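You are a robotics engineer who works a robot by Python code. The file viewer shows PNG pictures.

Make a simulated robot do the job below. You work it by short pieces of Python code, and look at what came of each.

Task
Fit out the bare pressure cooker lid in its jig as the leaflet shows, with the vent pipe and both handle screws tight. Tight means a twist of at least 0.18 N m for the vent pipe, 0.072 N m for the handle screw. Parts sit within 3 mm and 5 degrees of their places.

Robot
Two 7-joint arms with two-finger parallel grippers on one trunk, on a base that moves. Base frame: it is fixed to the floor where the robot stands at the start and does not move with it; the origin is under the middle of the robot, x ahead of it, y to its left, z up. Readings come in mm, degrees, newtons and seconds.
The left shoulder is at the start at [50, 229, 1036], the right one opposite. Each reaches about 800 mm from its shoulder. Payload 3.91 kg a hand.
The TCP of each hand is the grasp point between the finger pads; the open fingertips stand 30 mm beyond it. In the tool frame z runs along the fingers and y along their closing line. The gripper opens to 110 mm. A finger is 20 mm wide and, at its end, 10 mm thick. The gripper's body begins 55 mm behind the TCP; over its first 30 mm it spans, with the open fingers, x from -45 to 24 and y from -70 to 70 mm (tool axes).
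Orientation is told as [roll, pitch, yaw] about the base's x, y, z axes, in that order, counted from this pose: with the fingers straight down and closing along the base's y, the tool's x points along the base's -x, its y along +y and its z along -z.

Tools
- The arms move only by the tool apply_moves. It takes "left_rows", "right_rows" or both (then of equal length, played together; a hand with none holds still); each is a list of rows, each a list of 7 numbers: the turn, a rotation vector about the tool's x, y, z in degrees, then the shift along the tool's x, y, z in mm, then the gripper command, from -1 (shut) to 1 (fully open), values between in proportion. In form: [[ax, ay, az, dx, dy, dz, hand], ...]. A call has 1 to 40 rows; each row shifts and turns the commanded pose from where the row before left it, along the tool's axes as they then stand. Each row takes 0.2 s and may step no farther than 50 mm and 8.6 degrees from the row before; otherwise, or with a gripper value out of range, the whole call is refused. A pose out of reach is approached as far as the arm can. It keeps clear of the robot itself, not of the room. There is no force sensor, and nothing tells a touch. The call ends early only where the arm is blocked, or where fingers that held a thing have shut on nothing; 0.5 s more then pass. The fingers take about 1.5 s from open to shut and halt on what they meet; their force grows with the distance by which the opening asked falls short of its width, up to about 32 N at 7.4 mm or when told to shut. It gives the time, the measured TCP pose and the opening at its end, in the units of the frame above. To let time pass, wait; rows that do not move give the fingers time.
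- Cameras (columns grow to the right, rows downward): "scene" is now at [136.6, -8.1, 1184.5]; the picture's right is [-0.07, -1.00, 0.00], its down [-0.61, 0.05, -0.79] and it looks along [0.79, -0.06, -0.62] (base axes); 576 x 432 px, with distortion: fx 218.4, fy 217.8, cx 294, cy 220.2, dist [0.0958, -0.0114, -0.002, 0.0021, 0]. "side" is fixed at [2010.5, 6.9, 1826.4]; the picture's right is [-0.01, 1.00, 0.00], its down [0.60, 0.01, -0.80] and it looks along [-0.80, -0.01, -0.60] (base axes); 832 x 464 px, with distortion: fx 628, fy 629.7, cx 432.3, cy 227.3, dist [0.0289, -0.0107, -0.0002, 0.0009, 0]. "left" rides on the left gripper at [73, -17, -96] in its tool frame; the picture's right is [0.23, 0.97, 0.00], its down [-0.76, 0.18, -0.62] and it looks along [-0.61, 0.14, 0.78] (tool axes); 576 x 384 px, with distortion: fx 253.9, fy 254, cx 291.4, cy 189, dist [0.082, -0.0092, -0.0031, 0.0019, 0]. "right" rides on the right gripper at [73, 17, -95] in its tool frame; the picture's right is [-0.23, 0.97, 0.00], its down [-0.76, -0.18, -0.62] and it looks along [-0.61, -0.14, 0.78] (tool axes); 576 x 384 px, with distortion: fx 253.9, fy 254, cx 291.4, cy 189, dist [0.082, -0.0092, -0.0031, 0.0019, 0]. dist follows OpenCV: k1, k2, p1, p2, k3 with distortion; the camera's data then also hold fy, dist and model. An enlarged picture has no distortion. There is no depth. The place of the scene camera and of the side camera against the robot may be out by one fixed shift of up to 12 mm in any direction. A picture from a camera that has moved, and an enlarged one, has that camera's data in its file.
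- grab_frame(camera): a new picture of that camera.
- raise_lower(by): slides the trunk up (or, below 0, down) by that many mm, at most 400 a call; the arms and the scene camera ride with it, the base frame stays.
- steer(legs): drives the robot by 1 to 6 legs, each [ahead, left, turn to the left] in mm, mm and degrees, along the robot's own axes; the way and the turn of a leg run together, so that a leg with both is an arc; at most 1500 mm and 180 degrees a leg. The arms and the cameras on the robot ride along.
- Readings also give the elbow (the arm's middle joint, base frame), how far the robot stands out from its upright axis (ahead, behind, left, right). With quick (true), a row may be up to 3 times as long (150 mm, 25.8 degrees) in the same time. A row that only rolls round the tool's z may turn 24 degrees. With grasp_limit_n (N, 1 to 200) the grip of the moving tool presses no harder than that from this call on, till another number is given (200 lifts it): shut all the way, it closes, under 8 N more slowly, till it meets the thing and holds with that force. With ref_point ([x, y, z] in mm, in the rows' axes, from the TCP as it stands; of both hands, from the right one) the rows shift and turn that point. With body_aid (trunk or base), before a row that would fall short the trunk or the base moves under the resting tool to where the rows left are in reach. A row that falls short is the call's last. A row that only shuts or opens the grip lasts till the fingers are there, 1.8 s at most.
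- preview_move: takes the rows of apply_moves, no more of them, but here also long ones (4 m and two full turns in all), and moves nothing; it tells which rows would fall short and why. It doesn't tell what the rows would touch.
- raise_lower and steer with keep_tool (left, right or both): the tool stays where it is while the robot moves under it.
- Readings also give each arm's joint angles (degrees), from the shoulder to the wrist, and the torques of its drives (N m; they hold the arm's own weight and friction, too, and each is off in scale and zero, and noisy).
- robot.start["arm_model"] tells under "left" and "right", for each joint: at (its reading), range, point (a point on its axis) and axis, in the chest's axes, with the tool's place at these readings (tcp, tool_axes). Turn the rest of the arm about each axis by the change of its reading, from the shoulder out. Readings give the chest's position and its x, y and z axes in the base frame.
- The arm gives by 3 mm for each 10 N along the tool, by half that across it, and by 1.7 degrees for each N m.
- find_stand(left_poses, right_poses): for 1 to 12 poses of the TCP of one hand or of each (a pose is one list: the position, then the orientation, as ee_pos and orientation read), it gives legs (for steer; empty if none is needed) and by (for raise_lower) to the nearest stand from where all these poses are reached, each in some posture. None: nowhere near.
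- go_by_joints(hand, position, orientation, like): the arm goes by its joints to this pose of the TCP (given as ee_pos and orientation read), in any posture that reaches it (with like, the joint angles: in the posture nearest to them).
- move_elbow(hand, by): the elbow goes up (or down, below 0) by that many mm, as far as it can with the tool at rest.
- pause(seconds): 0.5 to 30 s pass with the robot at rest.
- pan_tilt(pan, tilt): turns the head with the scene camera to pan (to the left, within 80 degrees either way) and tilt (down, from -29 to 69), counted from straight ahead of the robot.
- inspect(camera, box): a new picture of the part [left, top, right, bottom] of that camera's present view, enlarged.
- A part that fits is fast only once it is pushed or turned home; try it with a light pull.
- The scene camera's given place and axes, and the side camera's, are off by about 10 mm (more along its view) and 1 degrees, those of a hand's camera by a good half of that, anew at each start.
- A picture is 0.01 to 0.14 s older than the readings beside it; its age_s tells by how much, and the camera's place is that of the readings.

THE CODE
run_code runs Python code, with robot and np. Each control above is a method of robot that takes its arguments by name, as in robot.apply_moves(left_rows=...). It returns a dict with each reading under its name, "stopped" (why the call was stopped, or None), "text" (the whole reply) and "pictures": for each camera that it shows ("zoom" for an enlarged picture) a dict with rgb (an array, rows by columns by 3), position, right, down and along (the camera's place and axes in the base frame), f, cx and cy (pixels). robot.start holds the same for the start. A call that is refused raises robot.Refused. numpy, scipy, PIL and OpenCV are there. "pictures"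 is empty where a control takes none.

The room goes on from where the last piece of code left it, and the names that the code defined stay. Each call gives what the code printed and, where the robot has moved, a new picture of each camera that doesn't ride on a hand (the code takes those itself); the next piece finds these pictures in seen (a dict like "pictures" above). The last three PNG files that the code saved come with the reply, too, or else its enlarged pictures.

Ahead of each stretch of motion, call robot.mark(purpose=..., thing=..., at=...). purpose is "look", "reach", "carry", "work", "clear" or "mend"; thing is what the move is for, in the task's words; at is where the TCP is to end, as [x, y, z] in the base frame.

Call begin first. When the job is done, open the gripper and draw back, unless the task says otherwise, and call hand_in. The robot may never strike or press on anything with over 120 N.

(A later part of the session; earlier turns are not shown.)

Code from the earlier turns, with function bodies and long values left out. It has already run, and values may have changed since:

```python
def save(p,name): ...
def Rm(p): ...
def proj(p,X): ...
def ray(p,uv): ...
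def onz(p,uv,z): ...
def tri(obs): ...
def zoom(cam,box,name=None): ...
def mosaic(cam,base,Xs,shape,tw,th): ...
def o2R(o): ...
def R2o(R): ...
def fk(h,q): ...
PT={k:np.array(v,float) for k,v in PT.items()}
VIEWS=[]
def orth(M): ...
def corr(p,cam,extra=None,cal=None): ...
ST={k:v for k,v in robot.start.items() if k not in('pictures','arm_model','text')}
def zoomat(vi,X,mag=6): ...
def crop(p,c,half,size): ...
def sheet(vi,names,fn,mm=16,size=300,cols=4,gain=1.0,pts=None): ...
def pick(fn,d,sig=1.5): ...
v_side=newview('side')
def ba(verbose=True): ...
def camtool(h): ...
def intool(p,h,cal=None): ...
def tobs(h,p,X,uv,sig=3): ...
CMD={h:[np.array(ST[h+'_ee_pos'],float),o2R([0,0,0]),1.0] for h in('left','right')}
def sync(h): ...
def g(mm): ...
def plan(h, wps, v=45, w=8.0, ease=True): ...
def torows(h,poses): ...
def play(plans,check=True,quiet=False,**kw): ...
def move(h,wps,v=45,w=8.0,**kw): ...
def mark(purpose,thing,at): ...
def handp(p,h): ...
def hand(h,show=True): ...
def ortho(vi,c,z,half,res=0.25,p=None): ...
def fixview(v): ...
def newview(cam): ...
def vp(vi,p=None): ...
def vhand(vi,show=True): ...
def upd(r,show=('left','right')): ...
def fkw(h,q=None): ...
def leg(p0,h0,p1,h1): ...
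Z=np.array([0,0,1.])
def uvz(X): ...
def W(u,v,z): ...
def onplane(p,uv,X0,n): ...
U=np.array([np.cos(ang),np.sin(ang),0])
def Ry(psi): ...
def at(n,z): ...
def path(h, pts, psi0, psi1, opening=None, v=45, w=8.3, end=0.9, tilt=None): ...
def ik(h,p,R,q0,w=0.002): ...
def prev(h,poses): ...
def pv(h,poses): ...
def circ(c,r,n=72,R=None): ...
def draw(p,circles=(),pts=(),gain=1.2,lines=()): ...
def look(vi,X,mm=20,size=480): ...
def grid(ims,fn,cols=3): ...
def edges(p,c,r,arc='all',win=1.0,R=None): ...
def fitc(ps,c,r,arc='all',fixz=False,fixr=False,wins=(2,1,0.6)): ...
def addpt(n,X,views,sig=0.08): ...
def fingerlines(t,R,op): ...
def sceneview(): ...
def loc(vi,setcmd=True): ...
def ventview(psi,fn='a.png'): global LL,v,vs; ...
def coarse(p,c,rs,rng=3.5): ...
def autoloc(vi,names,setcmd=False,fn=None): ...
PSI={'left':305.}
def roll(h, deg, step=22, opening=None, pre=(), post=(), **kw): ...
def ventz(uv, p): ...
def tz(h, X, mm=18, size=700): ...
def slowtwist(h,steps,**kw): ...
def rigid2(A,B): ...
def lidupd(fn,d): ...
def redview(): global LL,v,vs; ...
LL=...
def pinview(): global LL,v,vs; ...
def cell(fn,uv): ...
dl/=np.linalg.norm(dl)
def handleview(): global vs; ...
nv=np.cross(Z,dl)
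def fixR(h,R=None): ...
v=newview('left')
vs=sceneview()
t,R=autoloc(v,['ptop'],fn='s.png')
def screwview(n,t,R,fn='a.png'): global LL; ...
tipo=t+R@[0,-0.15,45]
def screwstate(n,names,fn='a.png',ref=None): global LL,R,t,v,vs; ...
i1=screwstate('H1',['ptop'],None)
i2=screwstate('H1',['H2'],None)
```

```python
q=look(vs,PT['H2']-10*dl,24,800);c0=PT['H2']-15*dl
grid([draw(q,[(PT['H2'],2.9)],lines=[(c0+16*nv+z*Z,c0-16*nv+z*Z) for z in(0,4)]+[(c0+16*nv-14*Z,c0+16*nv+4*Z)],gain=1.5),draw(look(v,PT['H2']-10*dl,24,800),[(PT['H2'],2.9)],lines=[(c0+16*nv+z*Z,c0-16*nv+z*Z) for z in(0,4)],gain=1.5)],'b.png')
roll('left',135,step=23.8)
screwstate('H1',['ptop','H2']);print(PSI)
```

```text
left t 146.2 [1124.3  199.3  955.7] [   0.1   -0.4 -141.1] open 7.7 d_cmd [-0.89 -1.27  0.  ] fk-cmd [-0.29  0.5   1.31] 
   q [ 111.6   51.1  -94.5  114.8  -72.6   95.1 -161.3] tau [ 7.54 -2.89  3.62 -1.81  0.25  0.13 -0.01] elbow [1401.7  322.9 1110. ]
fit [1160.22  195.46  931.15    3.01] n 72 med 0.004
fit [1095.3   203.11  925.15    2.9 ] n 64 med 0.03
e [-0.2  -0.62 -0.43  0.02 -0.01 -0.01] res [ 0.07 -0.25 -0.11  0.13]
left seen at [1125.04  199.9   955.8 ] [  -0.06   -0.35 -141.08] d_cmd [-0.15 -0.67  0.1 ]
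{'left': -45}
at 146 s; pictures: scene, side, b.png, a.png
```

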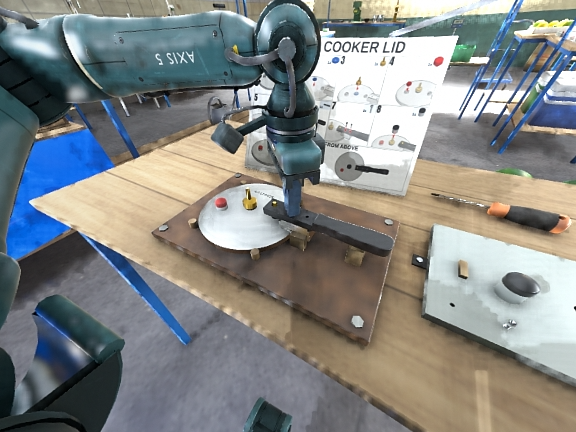

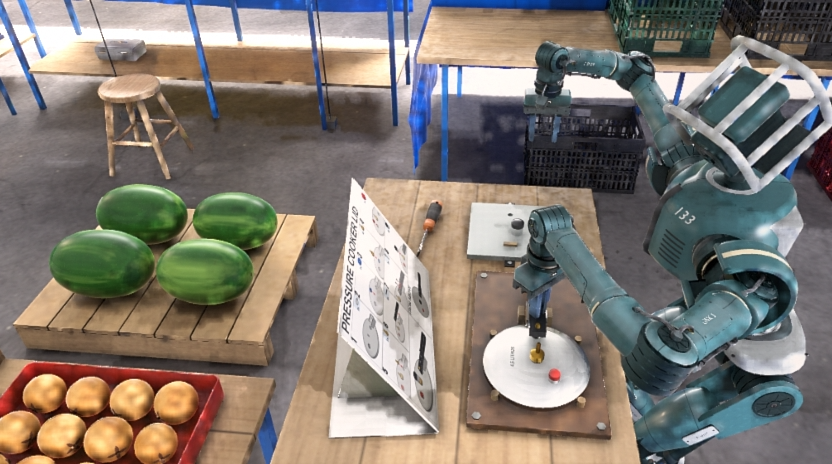

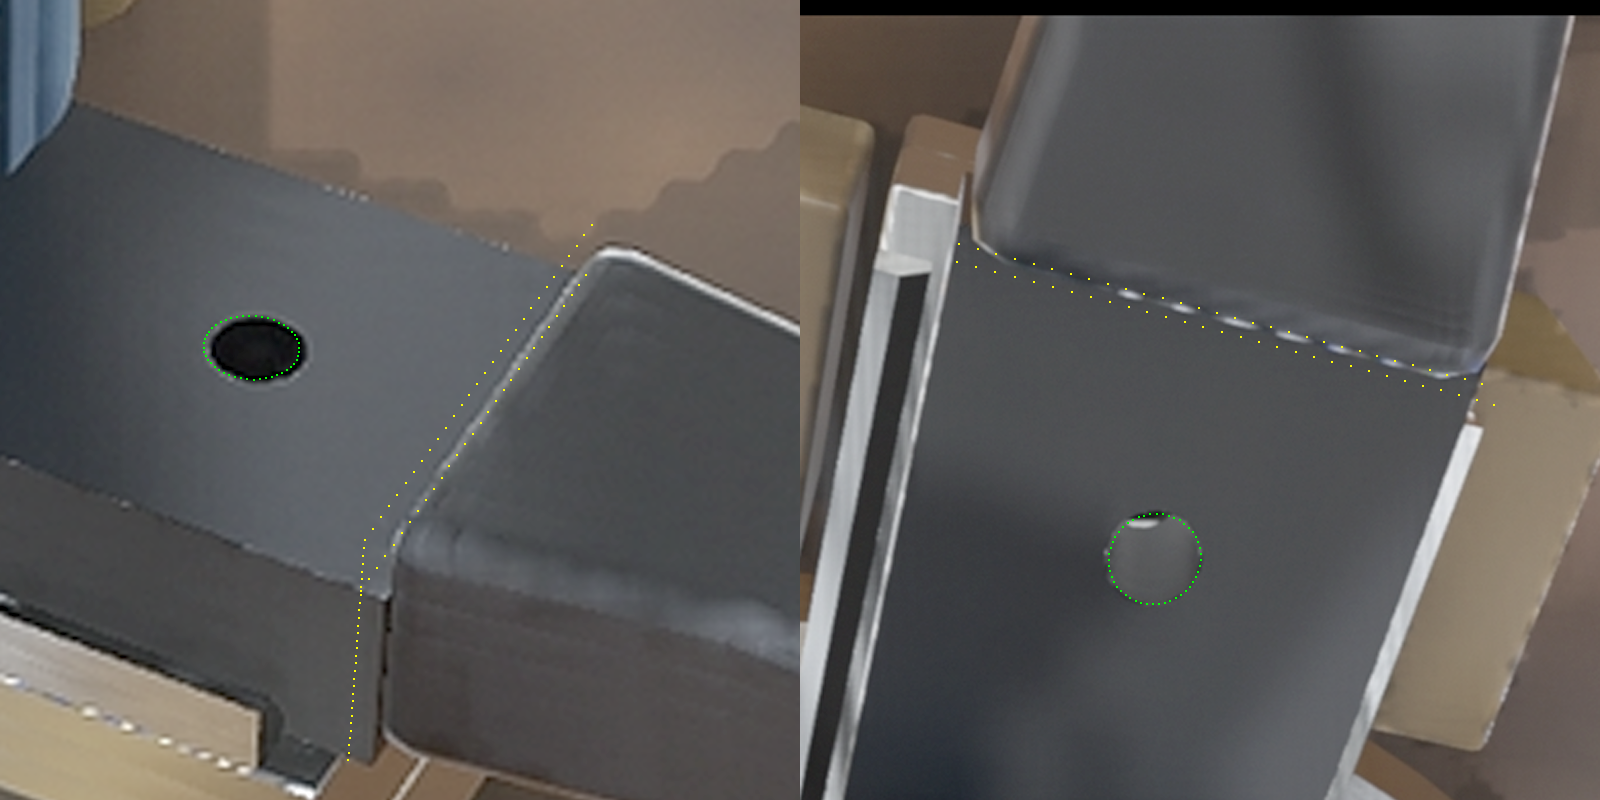

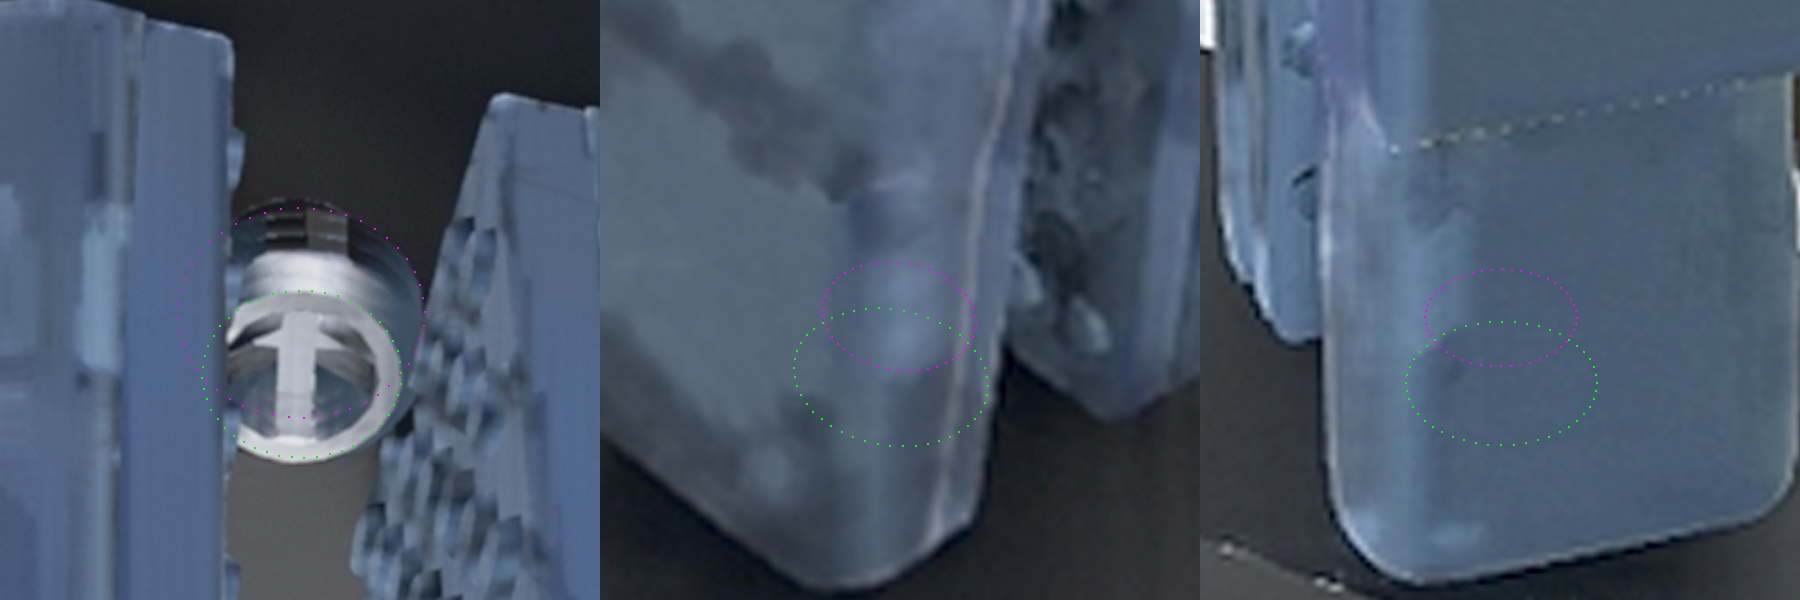

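```python
mark('clear','handle screw',at('H1',985))
move('left',[(at('H1',956.3),None,None),(None,None,20)],quiet=True)
mark('reach','handle screw',at('screwA',910.2))
ps=path('left',[at('H1',980),at('H1',992)-30*U,at('screwA',985)+60*U,at('screwA',950),at('screwA',923)],-45,90,20,end=0.8)
n=len(ps);ps=[(p,Ry(-45+135*np.clip((i-1)/(n-4),0,1)),gr) for i,(p,R_,gr) in enumerate(ps)]
play({'left':ps});PSI['left']=90
v=newview('left');save(VIEWS[v]['p'],'b.png');vs=sceneview()
sheet(v,['screwA','tray_fl','tray_fr','tray_nl'],'s3.png',size=400,cols=4,gain=1.2,mm=10)
PT['S1']=PT['H1']+6*Z
sheet(v_side,['S1','H2','ptop','vtop'],'s2.png',size=360,cols=4,mm=10,gain=1.2)
```

```text
left t 151.3 [813.6 252.1 923.5] [-0.3  0.1 -5.9] open 20.4 d_cmd [-0.18  1.97  0.5 ] fk-cmd [-0.27  2.85  0.91] 
   q [ 120.8   -7.9 -108.3   83.7  -55.9   73.8   -8.5] tau [ 9.97  5.66  3.5  -3.7  -0.02 -0.11  0.  ] elbow [1103.4  282.9 1186.7]
at 151 s; pictures: scene, side, b.png, s3.png, s2.png
```

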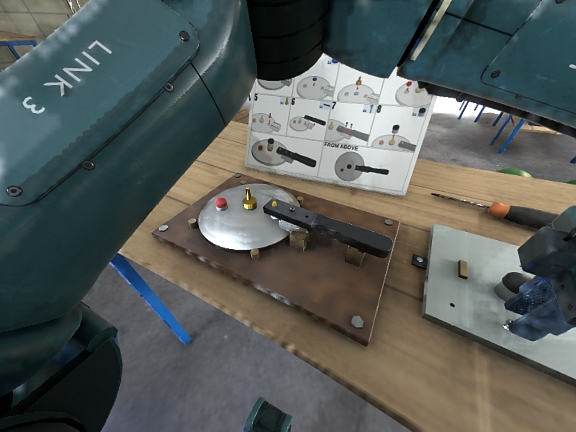

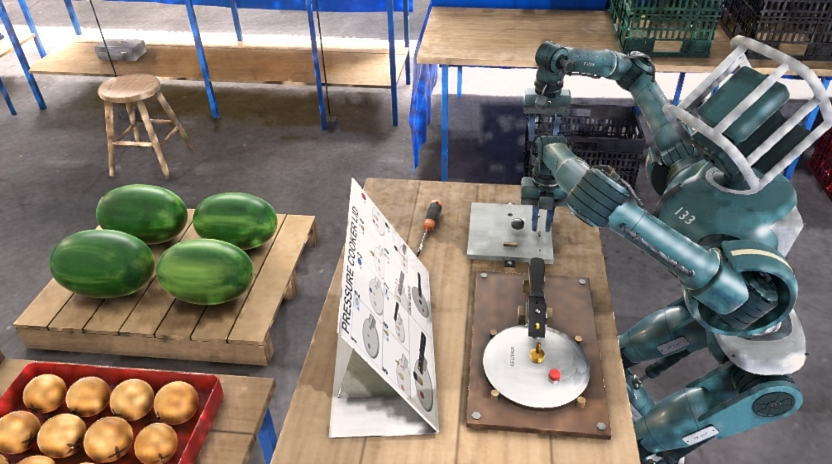

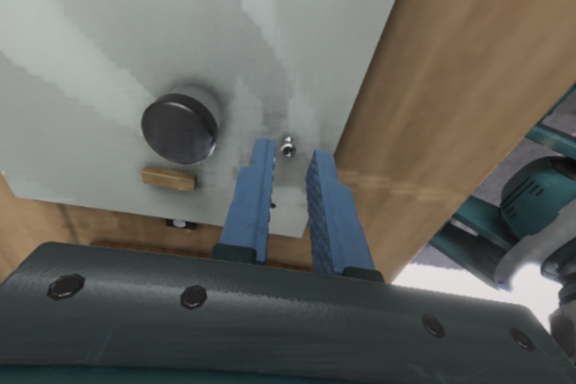

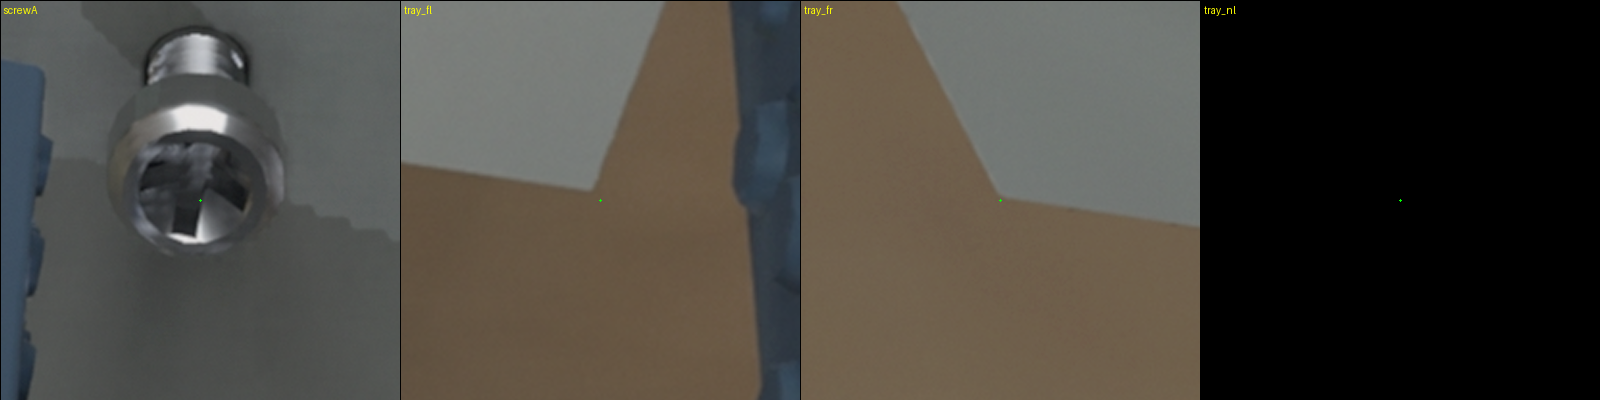

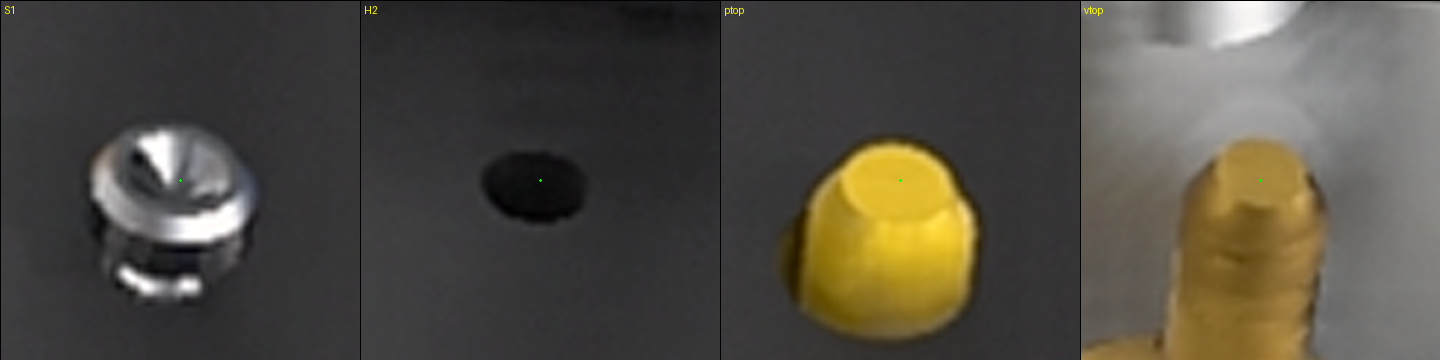

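```python
def Rpose(h,R=None):
    fixR(h,R)
pick('s3.png',{'screwA':(195,193),'tray_fl':(593,191),'tray_fr':(1001,198)});t,R=loc(v);fixR('left',R)
PT['H2']=onz(*cell('s2.png',(534.5,186.5)),925.15);PT['ptop']=onz(*cell('s2.png',(896,183)),931.15);PT['vtop']=onz(*cell('s2.png',(1260,175)),942.1)
print(PT['H2'],PT['h2'],PT['ptop'],PT['vtop'],PT['stud'],onz(*cell('s2.png',(176,168)),932))
mark('reach','handle screw',at('screwA',910.2))
play({'left':path('left',[at('screwA',910.2)],90,90)},quiet=True)
move('left',[(None,None,0)],grasp_limit_n=22)
pt=tz('left',[0,0,28],10,600)
grid([draw(pt,[([0,0,25.05],2.85),([0,0,25.05],3.55),([0,0,29.05],4.5),([0,0,37.1],2.5)])],'c.png')
if 6<ST['left_opening']<10:
    mark('carry','handle screw',at('H2',958))
    ps=path('left',[at('screwA',940),at('screwA',1000)+45*U,at('H2',1003)-22*U,at('H2',980.5)],90,90)
    n=len(ps);ps=[(p,Ry(90+25*np.clip((i-2)/(n-6),0,1)),gr) for i,(p,R_,gr) in enumerate(ps)]
    play({'left':ps});PSI['left']=115
    v=newview('left');vs=sceneview()
    t,R=vhand(v)
    screwview('H2',t,R)
    save(VIEWS[v]['p'],'b.png')
```

```text
e [ 0.21  0.35 -0.41 -0.    0.03  0.07] res [-0.4   0.45  0.57  0.04 -0.12 -0.42]
left seen at [813.98 251.85 924.16] [-0.16  0.16 -5.93] d_cmd [0.2  1.72 1.16]
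R [array([-0.3,  0.1, -5.9]), array([-0.18, -0.01, -5.92]), array([-0.16,  0.16, -5.93])] cmd [ 0.    0.   -5.58]
[1096.15  203.54  925.15] [1095.66  203.98  911.12] [1160.79  196.05  931.15] [1218.4   189.88  942.1 ] [1218.77  189.84  910.73] [1125.1   200.27  932.  ]
left t 153.1 [813.1 249.  909.8] [ 0.3  0.1 -5.5] open 8.0 d_cmd [-0.68 -1.13 -0.4 ] fk-cmd [-0.45 -0.11 -0.26] 
   q [ 119.3   -8.1 -109.4   83.7  -56.8   72.4   -8.1] tau [ 9.89  5.54  3.65 -3.93  0.04 -0.03  0.  ] elbow [1105.1  279.1 1178.9]
left t 156.1 [1095.9  203.7  979.5] [ 0.2  0.  19.4] open 8.0 d_cmd [-0.25  0.16 -1.  ] fk-cmd [ 0.37  0.56 -1.39] 
   q [ 134.9   40.9 -119.3  111.9  -58.2   81.5   -4.9] tau [ 8.58 -2.63  3.58 -3.7   0.01 -0.01  0.  ] elbow [1363.3  340.1 1201.1]
left seen at [1096.71  202.98  979.62] [ 0.33  0.21 19.37] d_cmd [ 0.56 -0.56 -0.88]
at 156 s; pictures: scene, side, c.png, a.png, b.png
```

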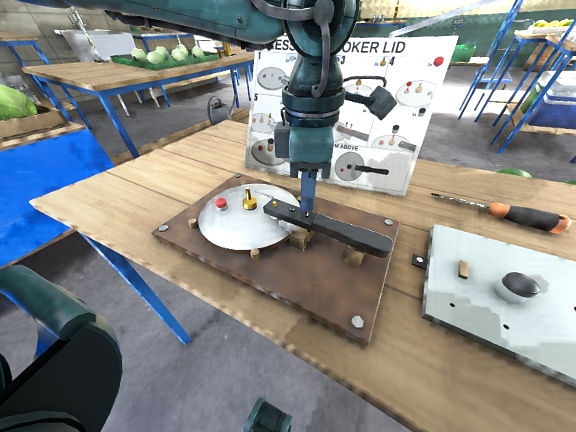

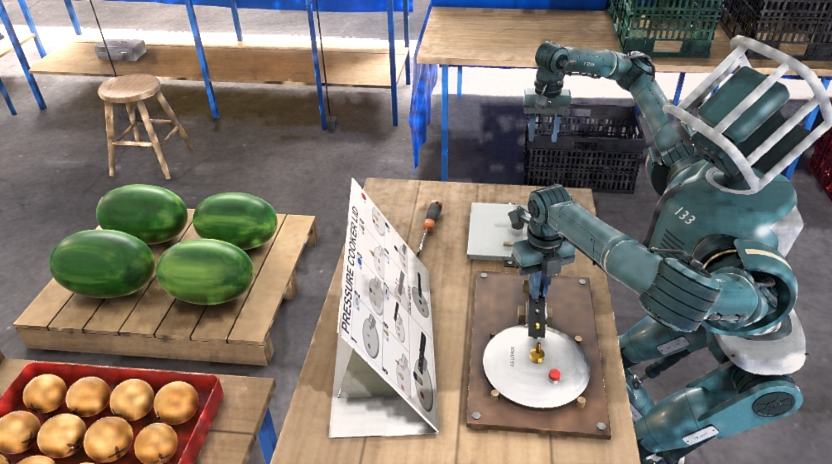

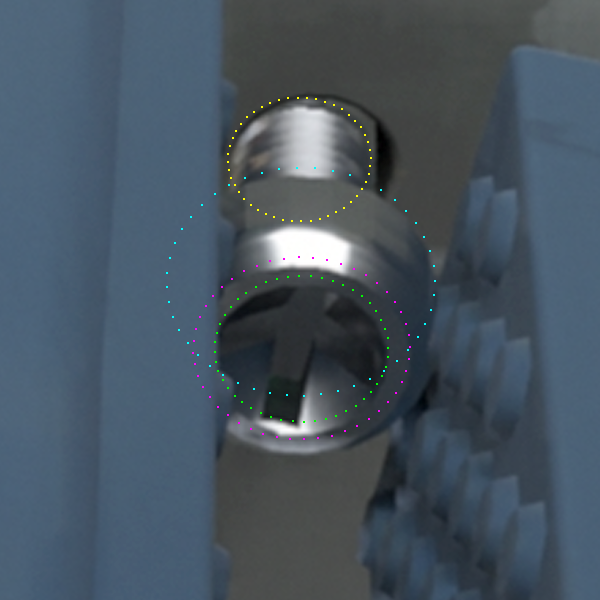

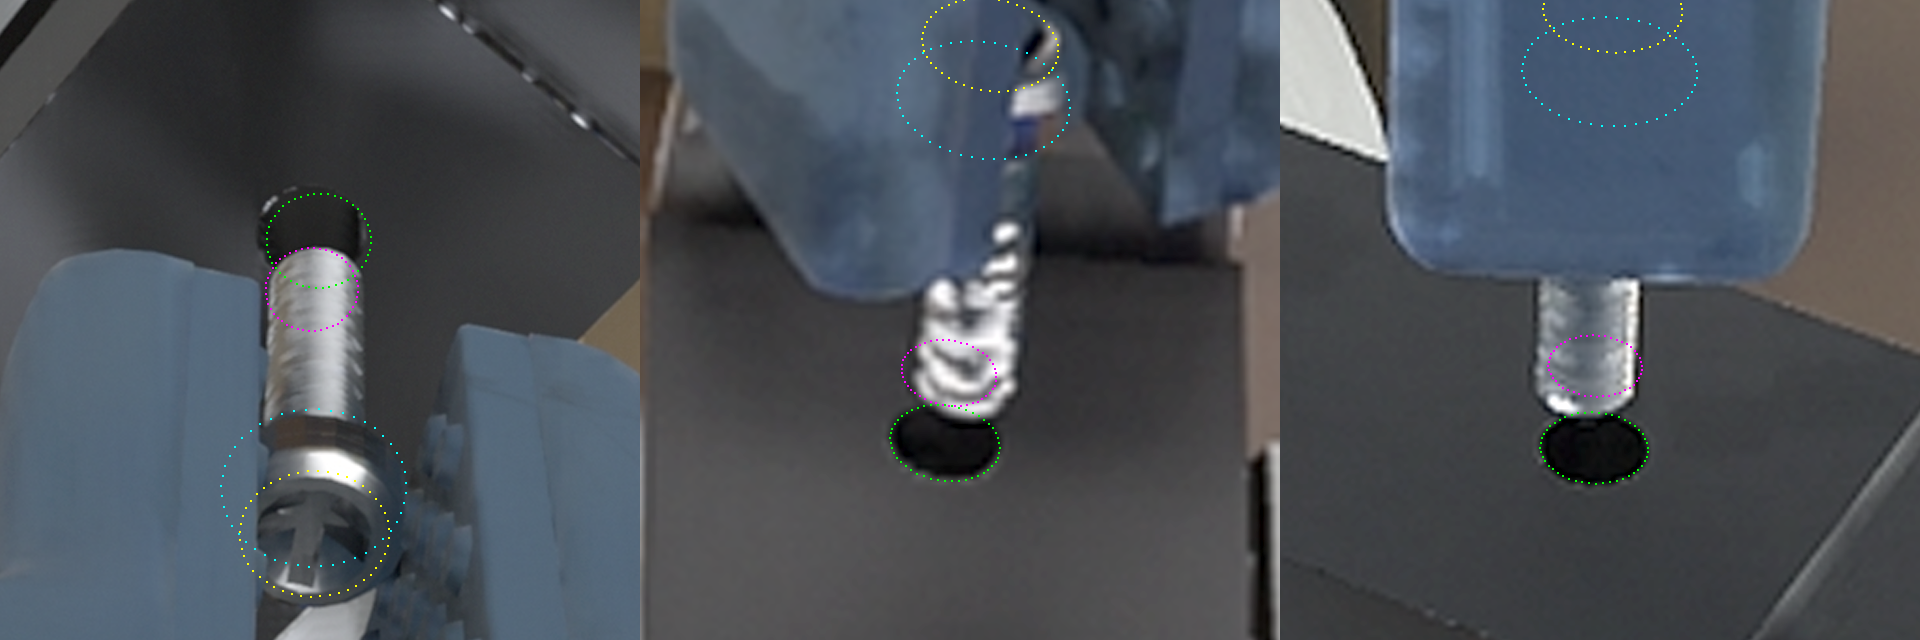

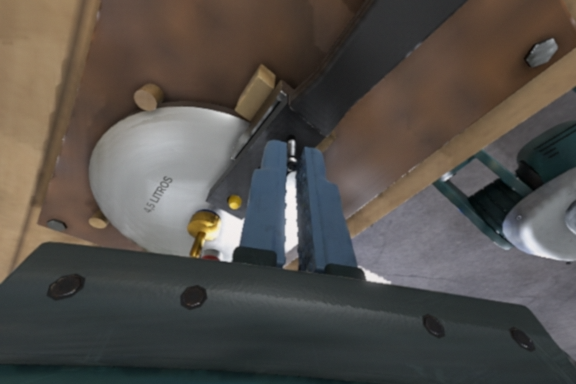

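```python
tip,e=tri([(LL[1],(324,385)),(LL[2],(306,386))]);print(tip,e)
hb=np.array([1095.55,203.75,0])
CMD['left'][0]=np.r_[tip[:2],979.7]
mark('carry','handle screw',at(hb,958))
move('left',[(at('H2',978.3),None,None,2),(at('H2',974),None,None,2.2),(at(hb,963),None,None,4),(at(hb,956.3),None,None,1.7)])
i1=screwstate('H2',['ptop','vtop'])
```

```text
[1096.57  204.09  929.79] [0.02, 0.02]
left t 158.4 [1096.   201.5  960.4] [ 0.2  0.3 19.4] open 8.0 d_cmd [ 0.45 -2.25  4.1 ] fk-cmd [-0.84 -1.09  3.77] 
   q [ 132.8   40.9 -120.   113.1  -60.5   79.1   -3.9] tau [ 5.01 -3.36  1.98 -1.49 -0.08 -0.58  0.01] elbow [1360.6  332.2 1192.5]
fit [1160.76  194.93  931.15    3.04] n 73 med 0.019
fit [1213.45  182.25  942.1    15.72] n 11 med 0.099
e [ 0.65  0.31  0.21 -0.28  0.47 -1.47] res [-13.77 -13.19  14.04  13.39]
left seen at [1095.1   203.55  960.7 ] [-0.42 -0.02 20.82] d_cmd [-0.45 -0.2   4.4 ]
at 158 s; pictures: scene, side, a.png
```

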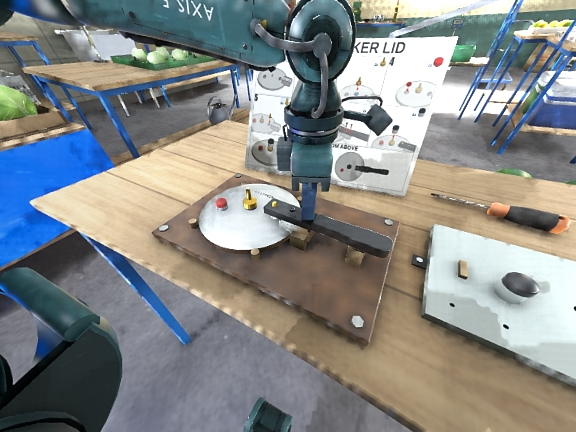

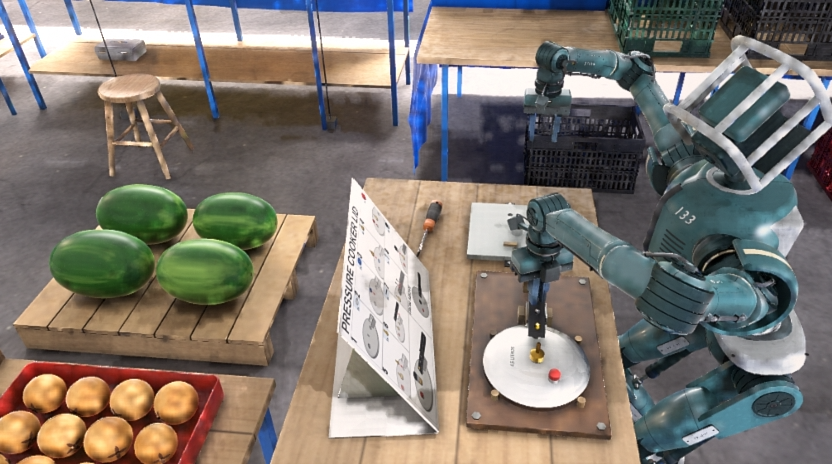

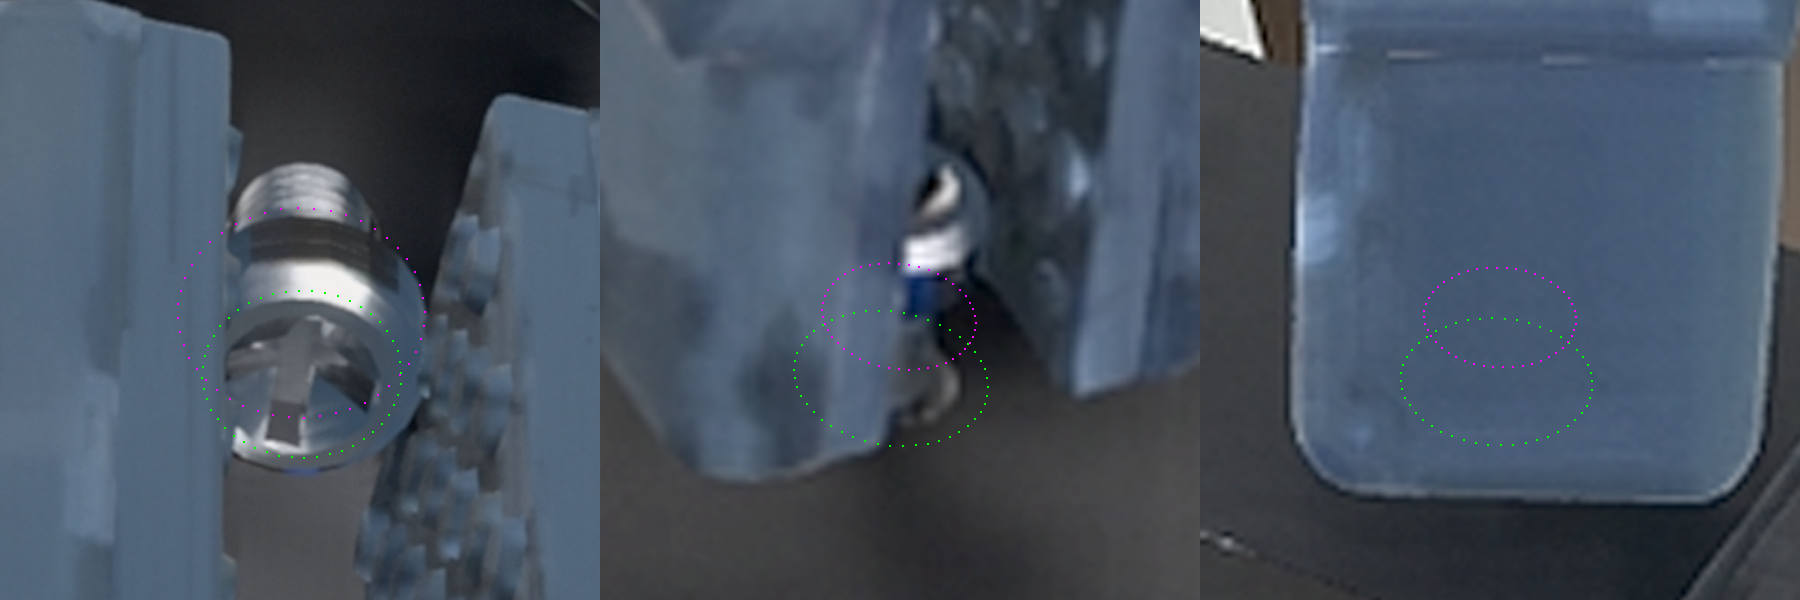

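```python
mark('work','handle screw',at(hb,958))
move('left',[(at(hb,959.5),Ry(107),None),(at(hb,959),Ry(90),None),(at(hb,957),None,None)],w=8.55);PSI['left']=90
i1=screwstate('H2',[])
sheet(v,['b1','b2','b3','b4'],'s3.png',size=400,cols=4,gain=1.2,mm=14)
sheet(v_side,['S1','H2','ptop','vtop'],'s2.png',size=360,cols=4,mm=10,gain=1.2)
```

```text
left t 159.6 [1096.4  202.2  956.7] [ 0.   0.2 -5.7] open 8.0 d_cmd [ 0.85 -1.55 -0.3 ] fk-cmd [-0.22  0.08 -0.23] 
   q [ 130.    42.1 -116.9  113.7  -62.7   80.8  -27.4] tau [ 9.57 -1.95  3.92 -3.19  0.09  0.05  0.04] elbow [1364.3  331.3 1187. ]
left seen at [1096.5   202.23  956.83] [-0.05  0.26 -5.74] d_cmd [ 0.95 -1.52 -0.17]
at 160 s; pictures: scene, side, a.png, s3.png, s2.png
```

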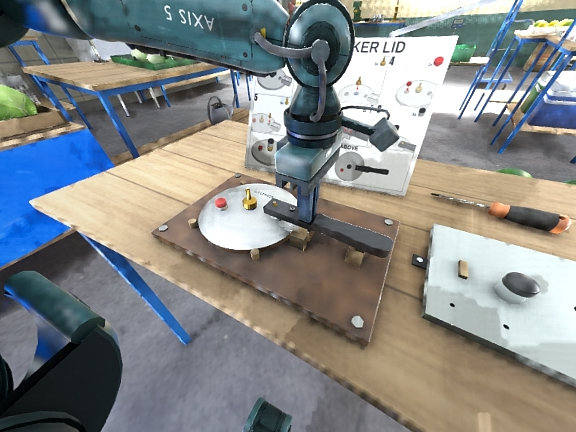

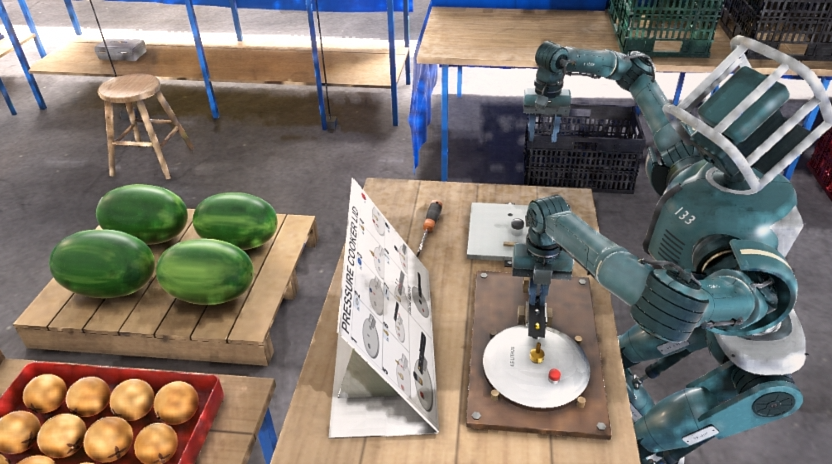

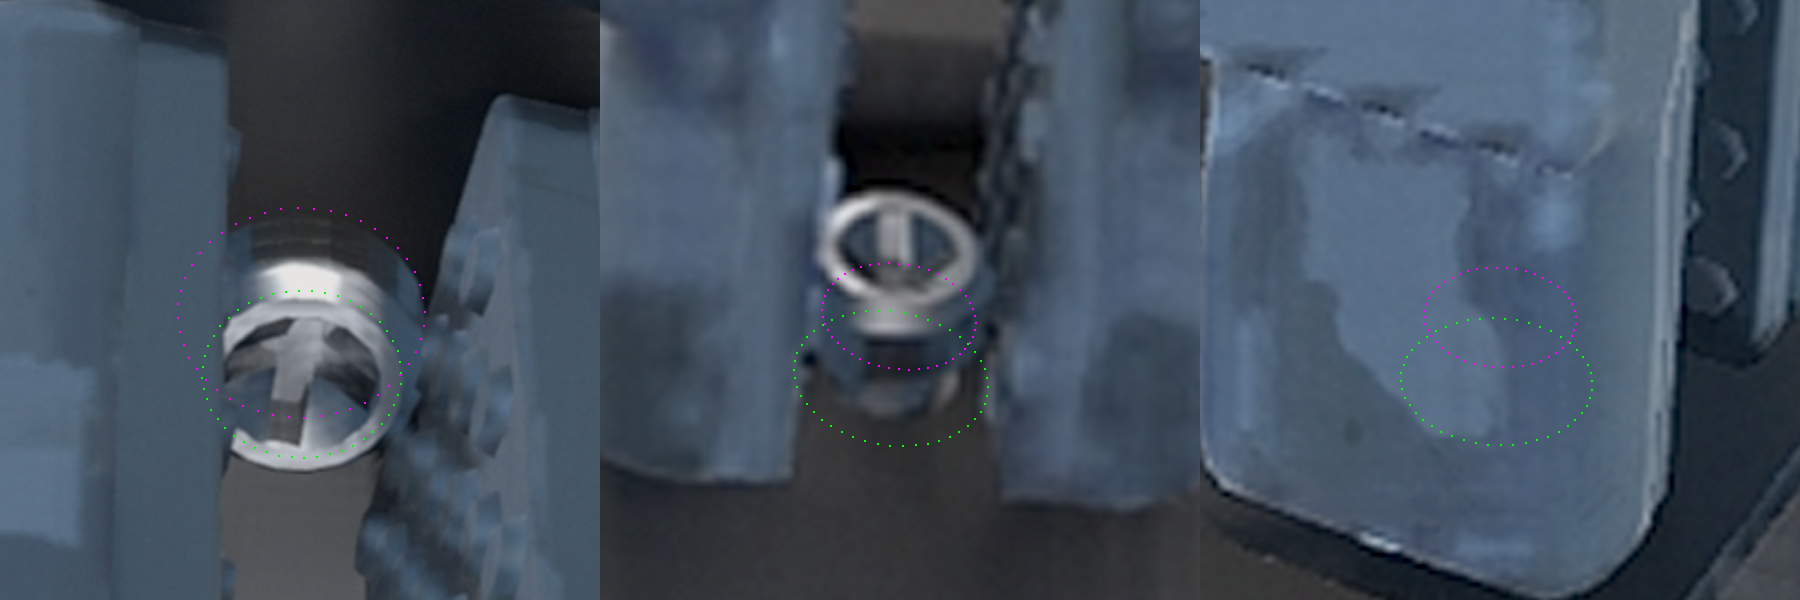

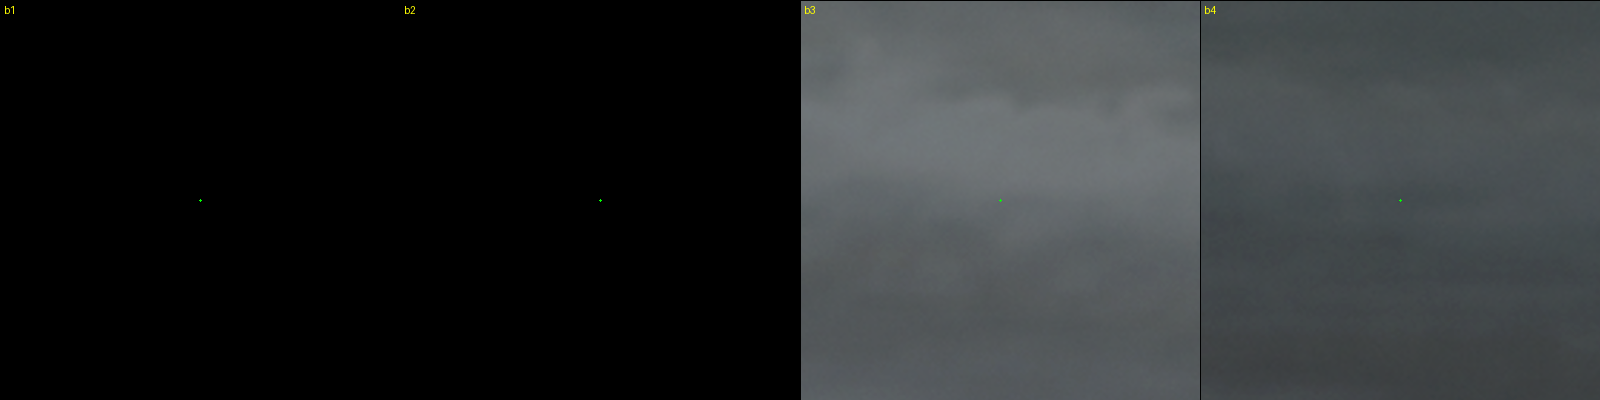

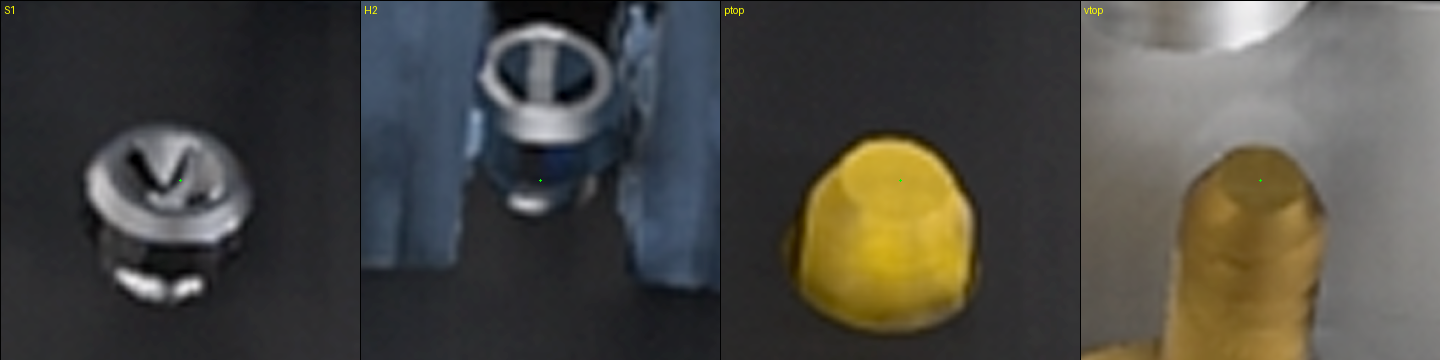

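```python
sd_a=np.array([np.cos(np.radians(-14.5)),np.sin(np.radians(-14.5)),0]);sd_b=np.array([683,3,875.])
Lh=[look(vv,sd_b+52*sd_a,62,800) for vv in(v_side,vs)]
Lt=[look(vv,sd_b+185*sd_a,22,800) for vv in(v_side,vs)]
grid([draw(q,gain=1.2) for q in Lh+Lt],'a.png',2)
```

```text
at 160 s; pictures: a.png
```

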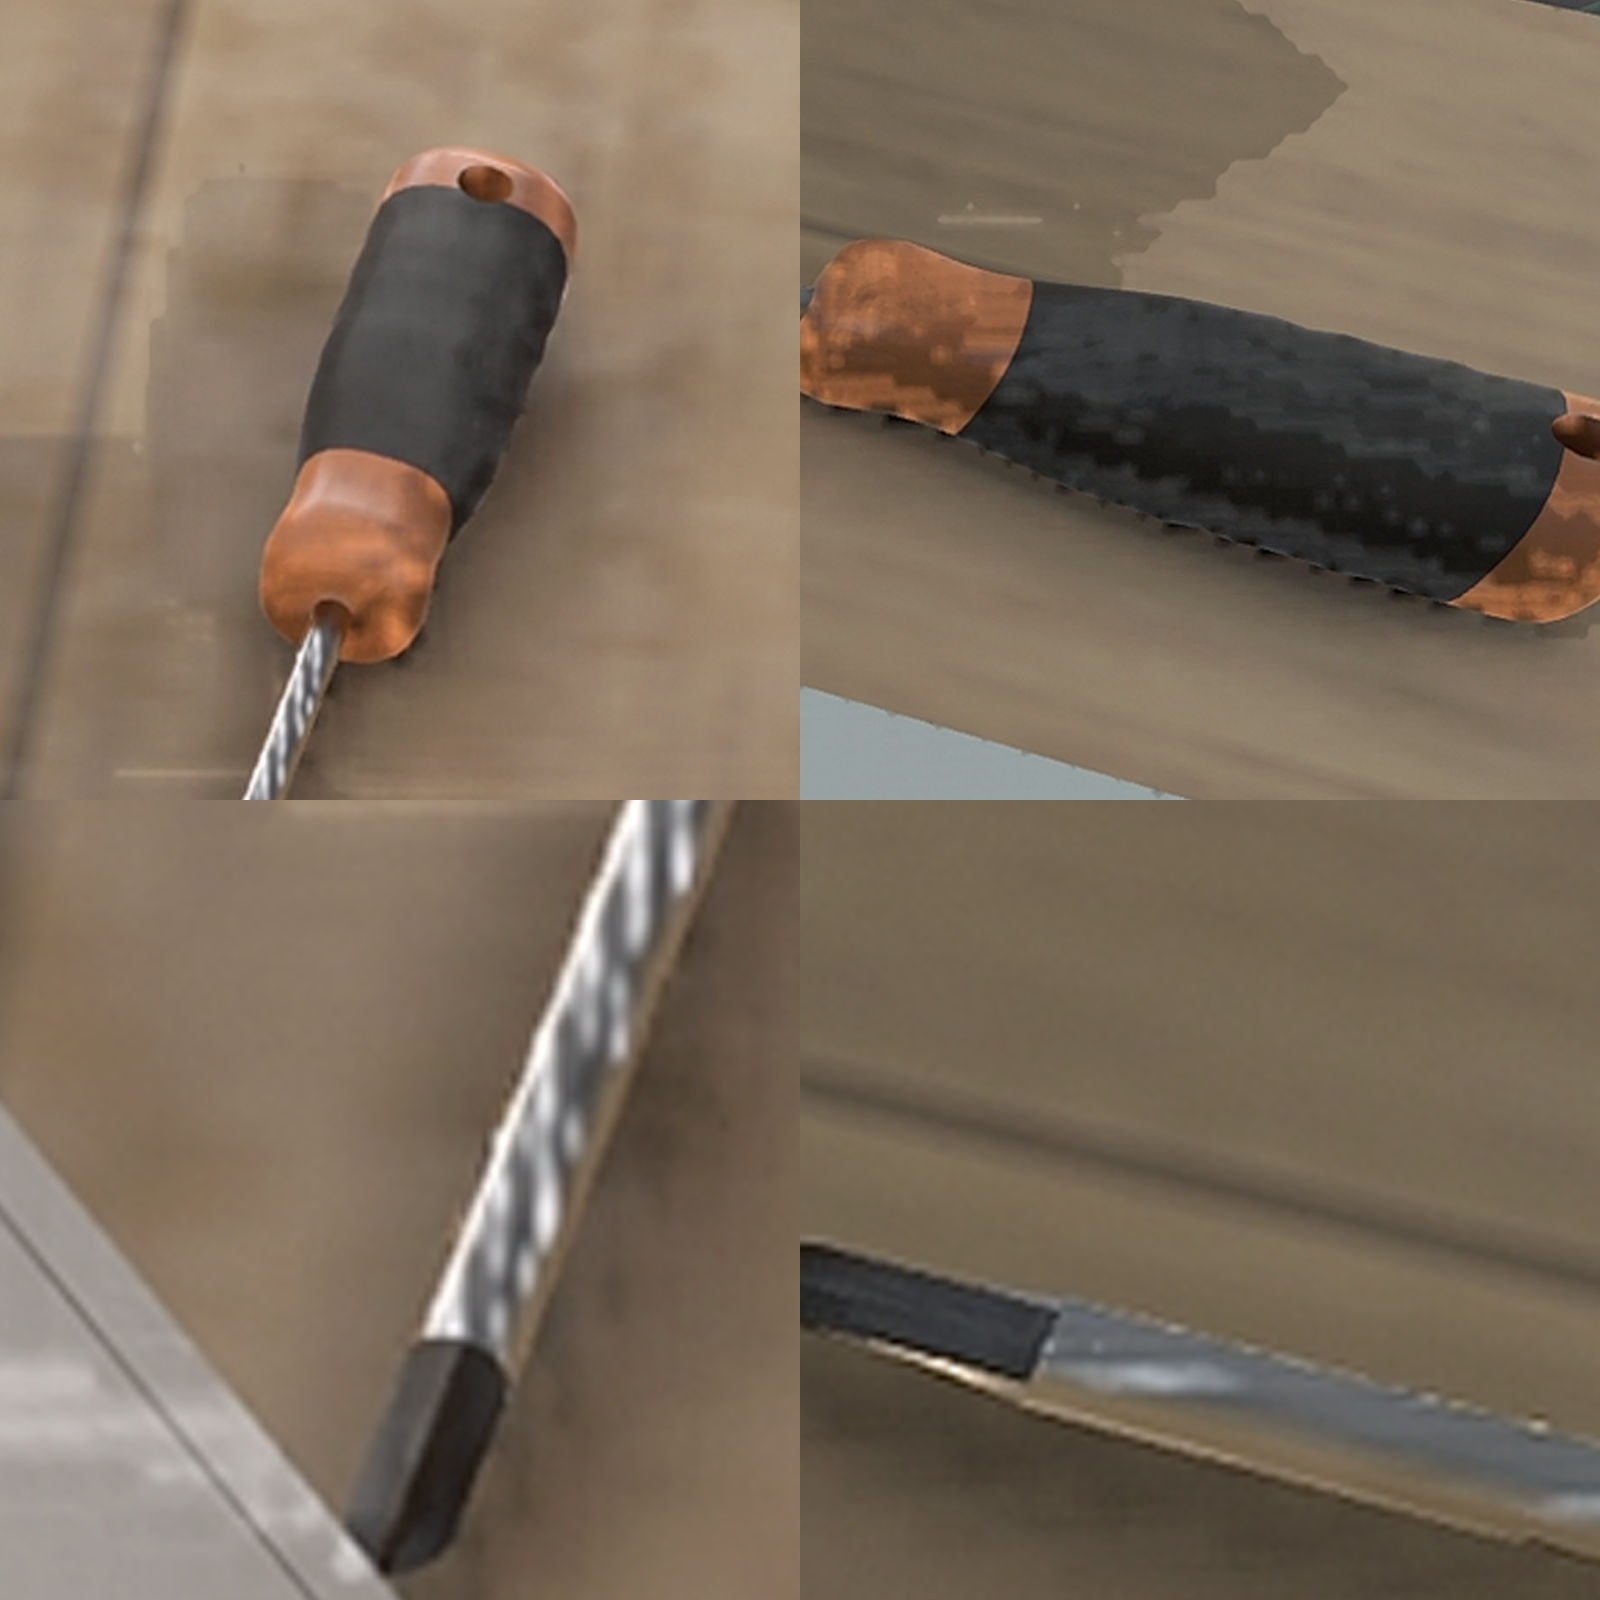

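```python
def axisfit(views):
    Ns=[];ds=[]
    for obs in views:
        rs=np.vstack([ray(p,uv) for p,uv in obs]);n=np.linalg.svd(rs)[2][2];Ns.append(n);ds.append(n@obs[0][0]['position'])
    Ns=np.array(Ns);a=np.linalg.svd(Ns)[2][2];p=np.linalg.lstsq(np.vstack([Ns,a]),np.r_[ds,0],rcond=None)[0];return p,a
def onaxis(p,uv,P0,a):
    o=p['position'];d=ray(p,uv)[0];s=np.linalg.lstsq(np.c_[a,-d],o-P0,rcond=None)[0];return P0+s[0]*a
P0,a=axisfit([[(Lh[0],(328,612)),(Lt[0],(682,0)),(Lt[0],(469,555))],[(Lt[1],(243,552)),(Lt[1],(800,703)),(Lh[1],(2,303))]])
a*=np.sign(a[0]);print(a,np.degrees(np.arctan2(a[1],a[0])))
front=onaxis(Lh[0],(328,614),P0,a);print('front',front,'black',onaxis(Lt[1],(243,552),P0,a))
qa=look(vs,front+100*a,12,800);qb=look(vs,front-85*a,36,800)
ex=np.cross(Z,a);ex/=np.linalg.norm(ex);RS=np.c_[ex,np.cross(a,ex),a]
grid([draw(qa,[(front+100*a,2.75,RS)],pts=[front+s*a for s in(90,95,100,105)],gain=1.6),draw(qb,[(front-90*a,15,RS)],pts=[front-s*a for s in(100,105,110)],gain=1.3)],'a.png',2)
```

```text
[ 0.97 -0.22 -0.06] -12.940477660349794
front [782.15 -20.58 870.72] black [866.46 -39.95 865.72]
at 160 s; pictures: a.png
```

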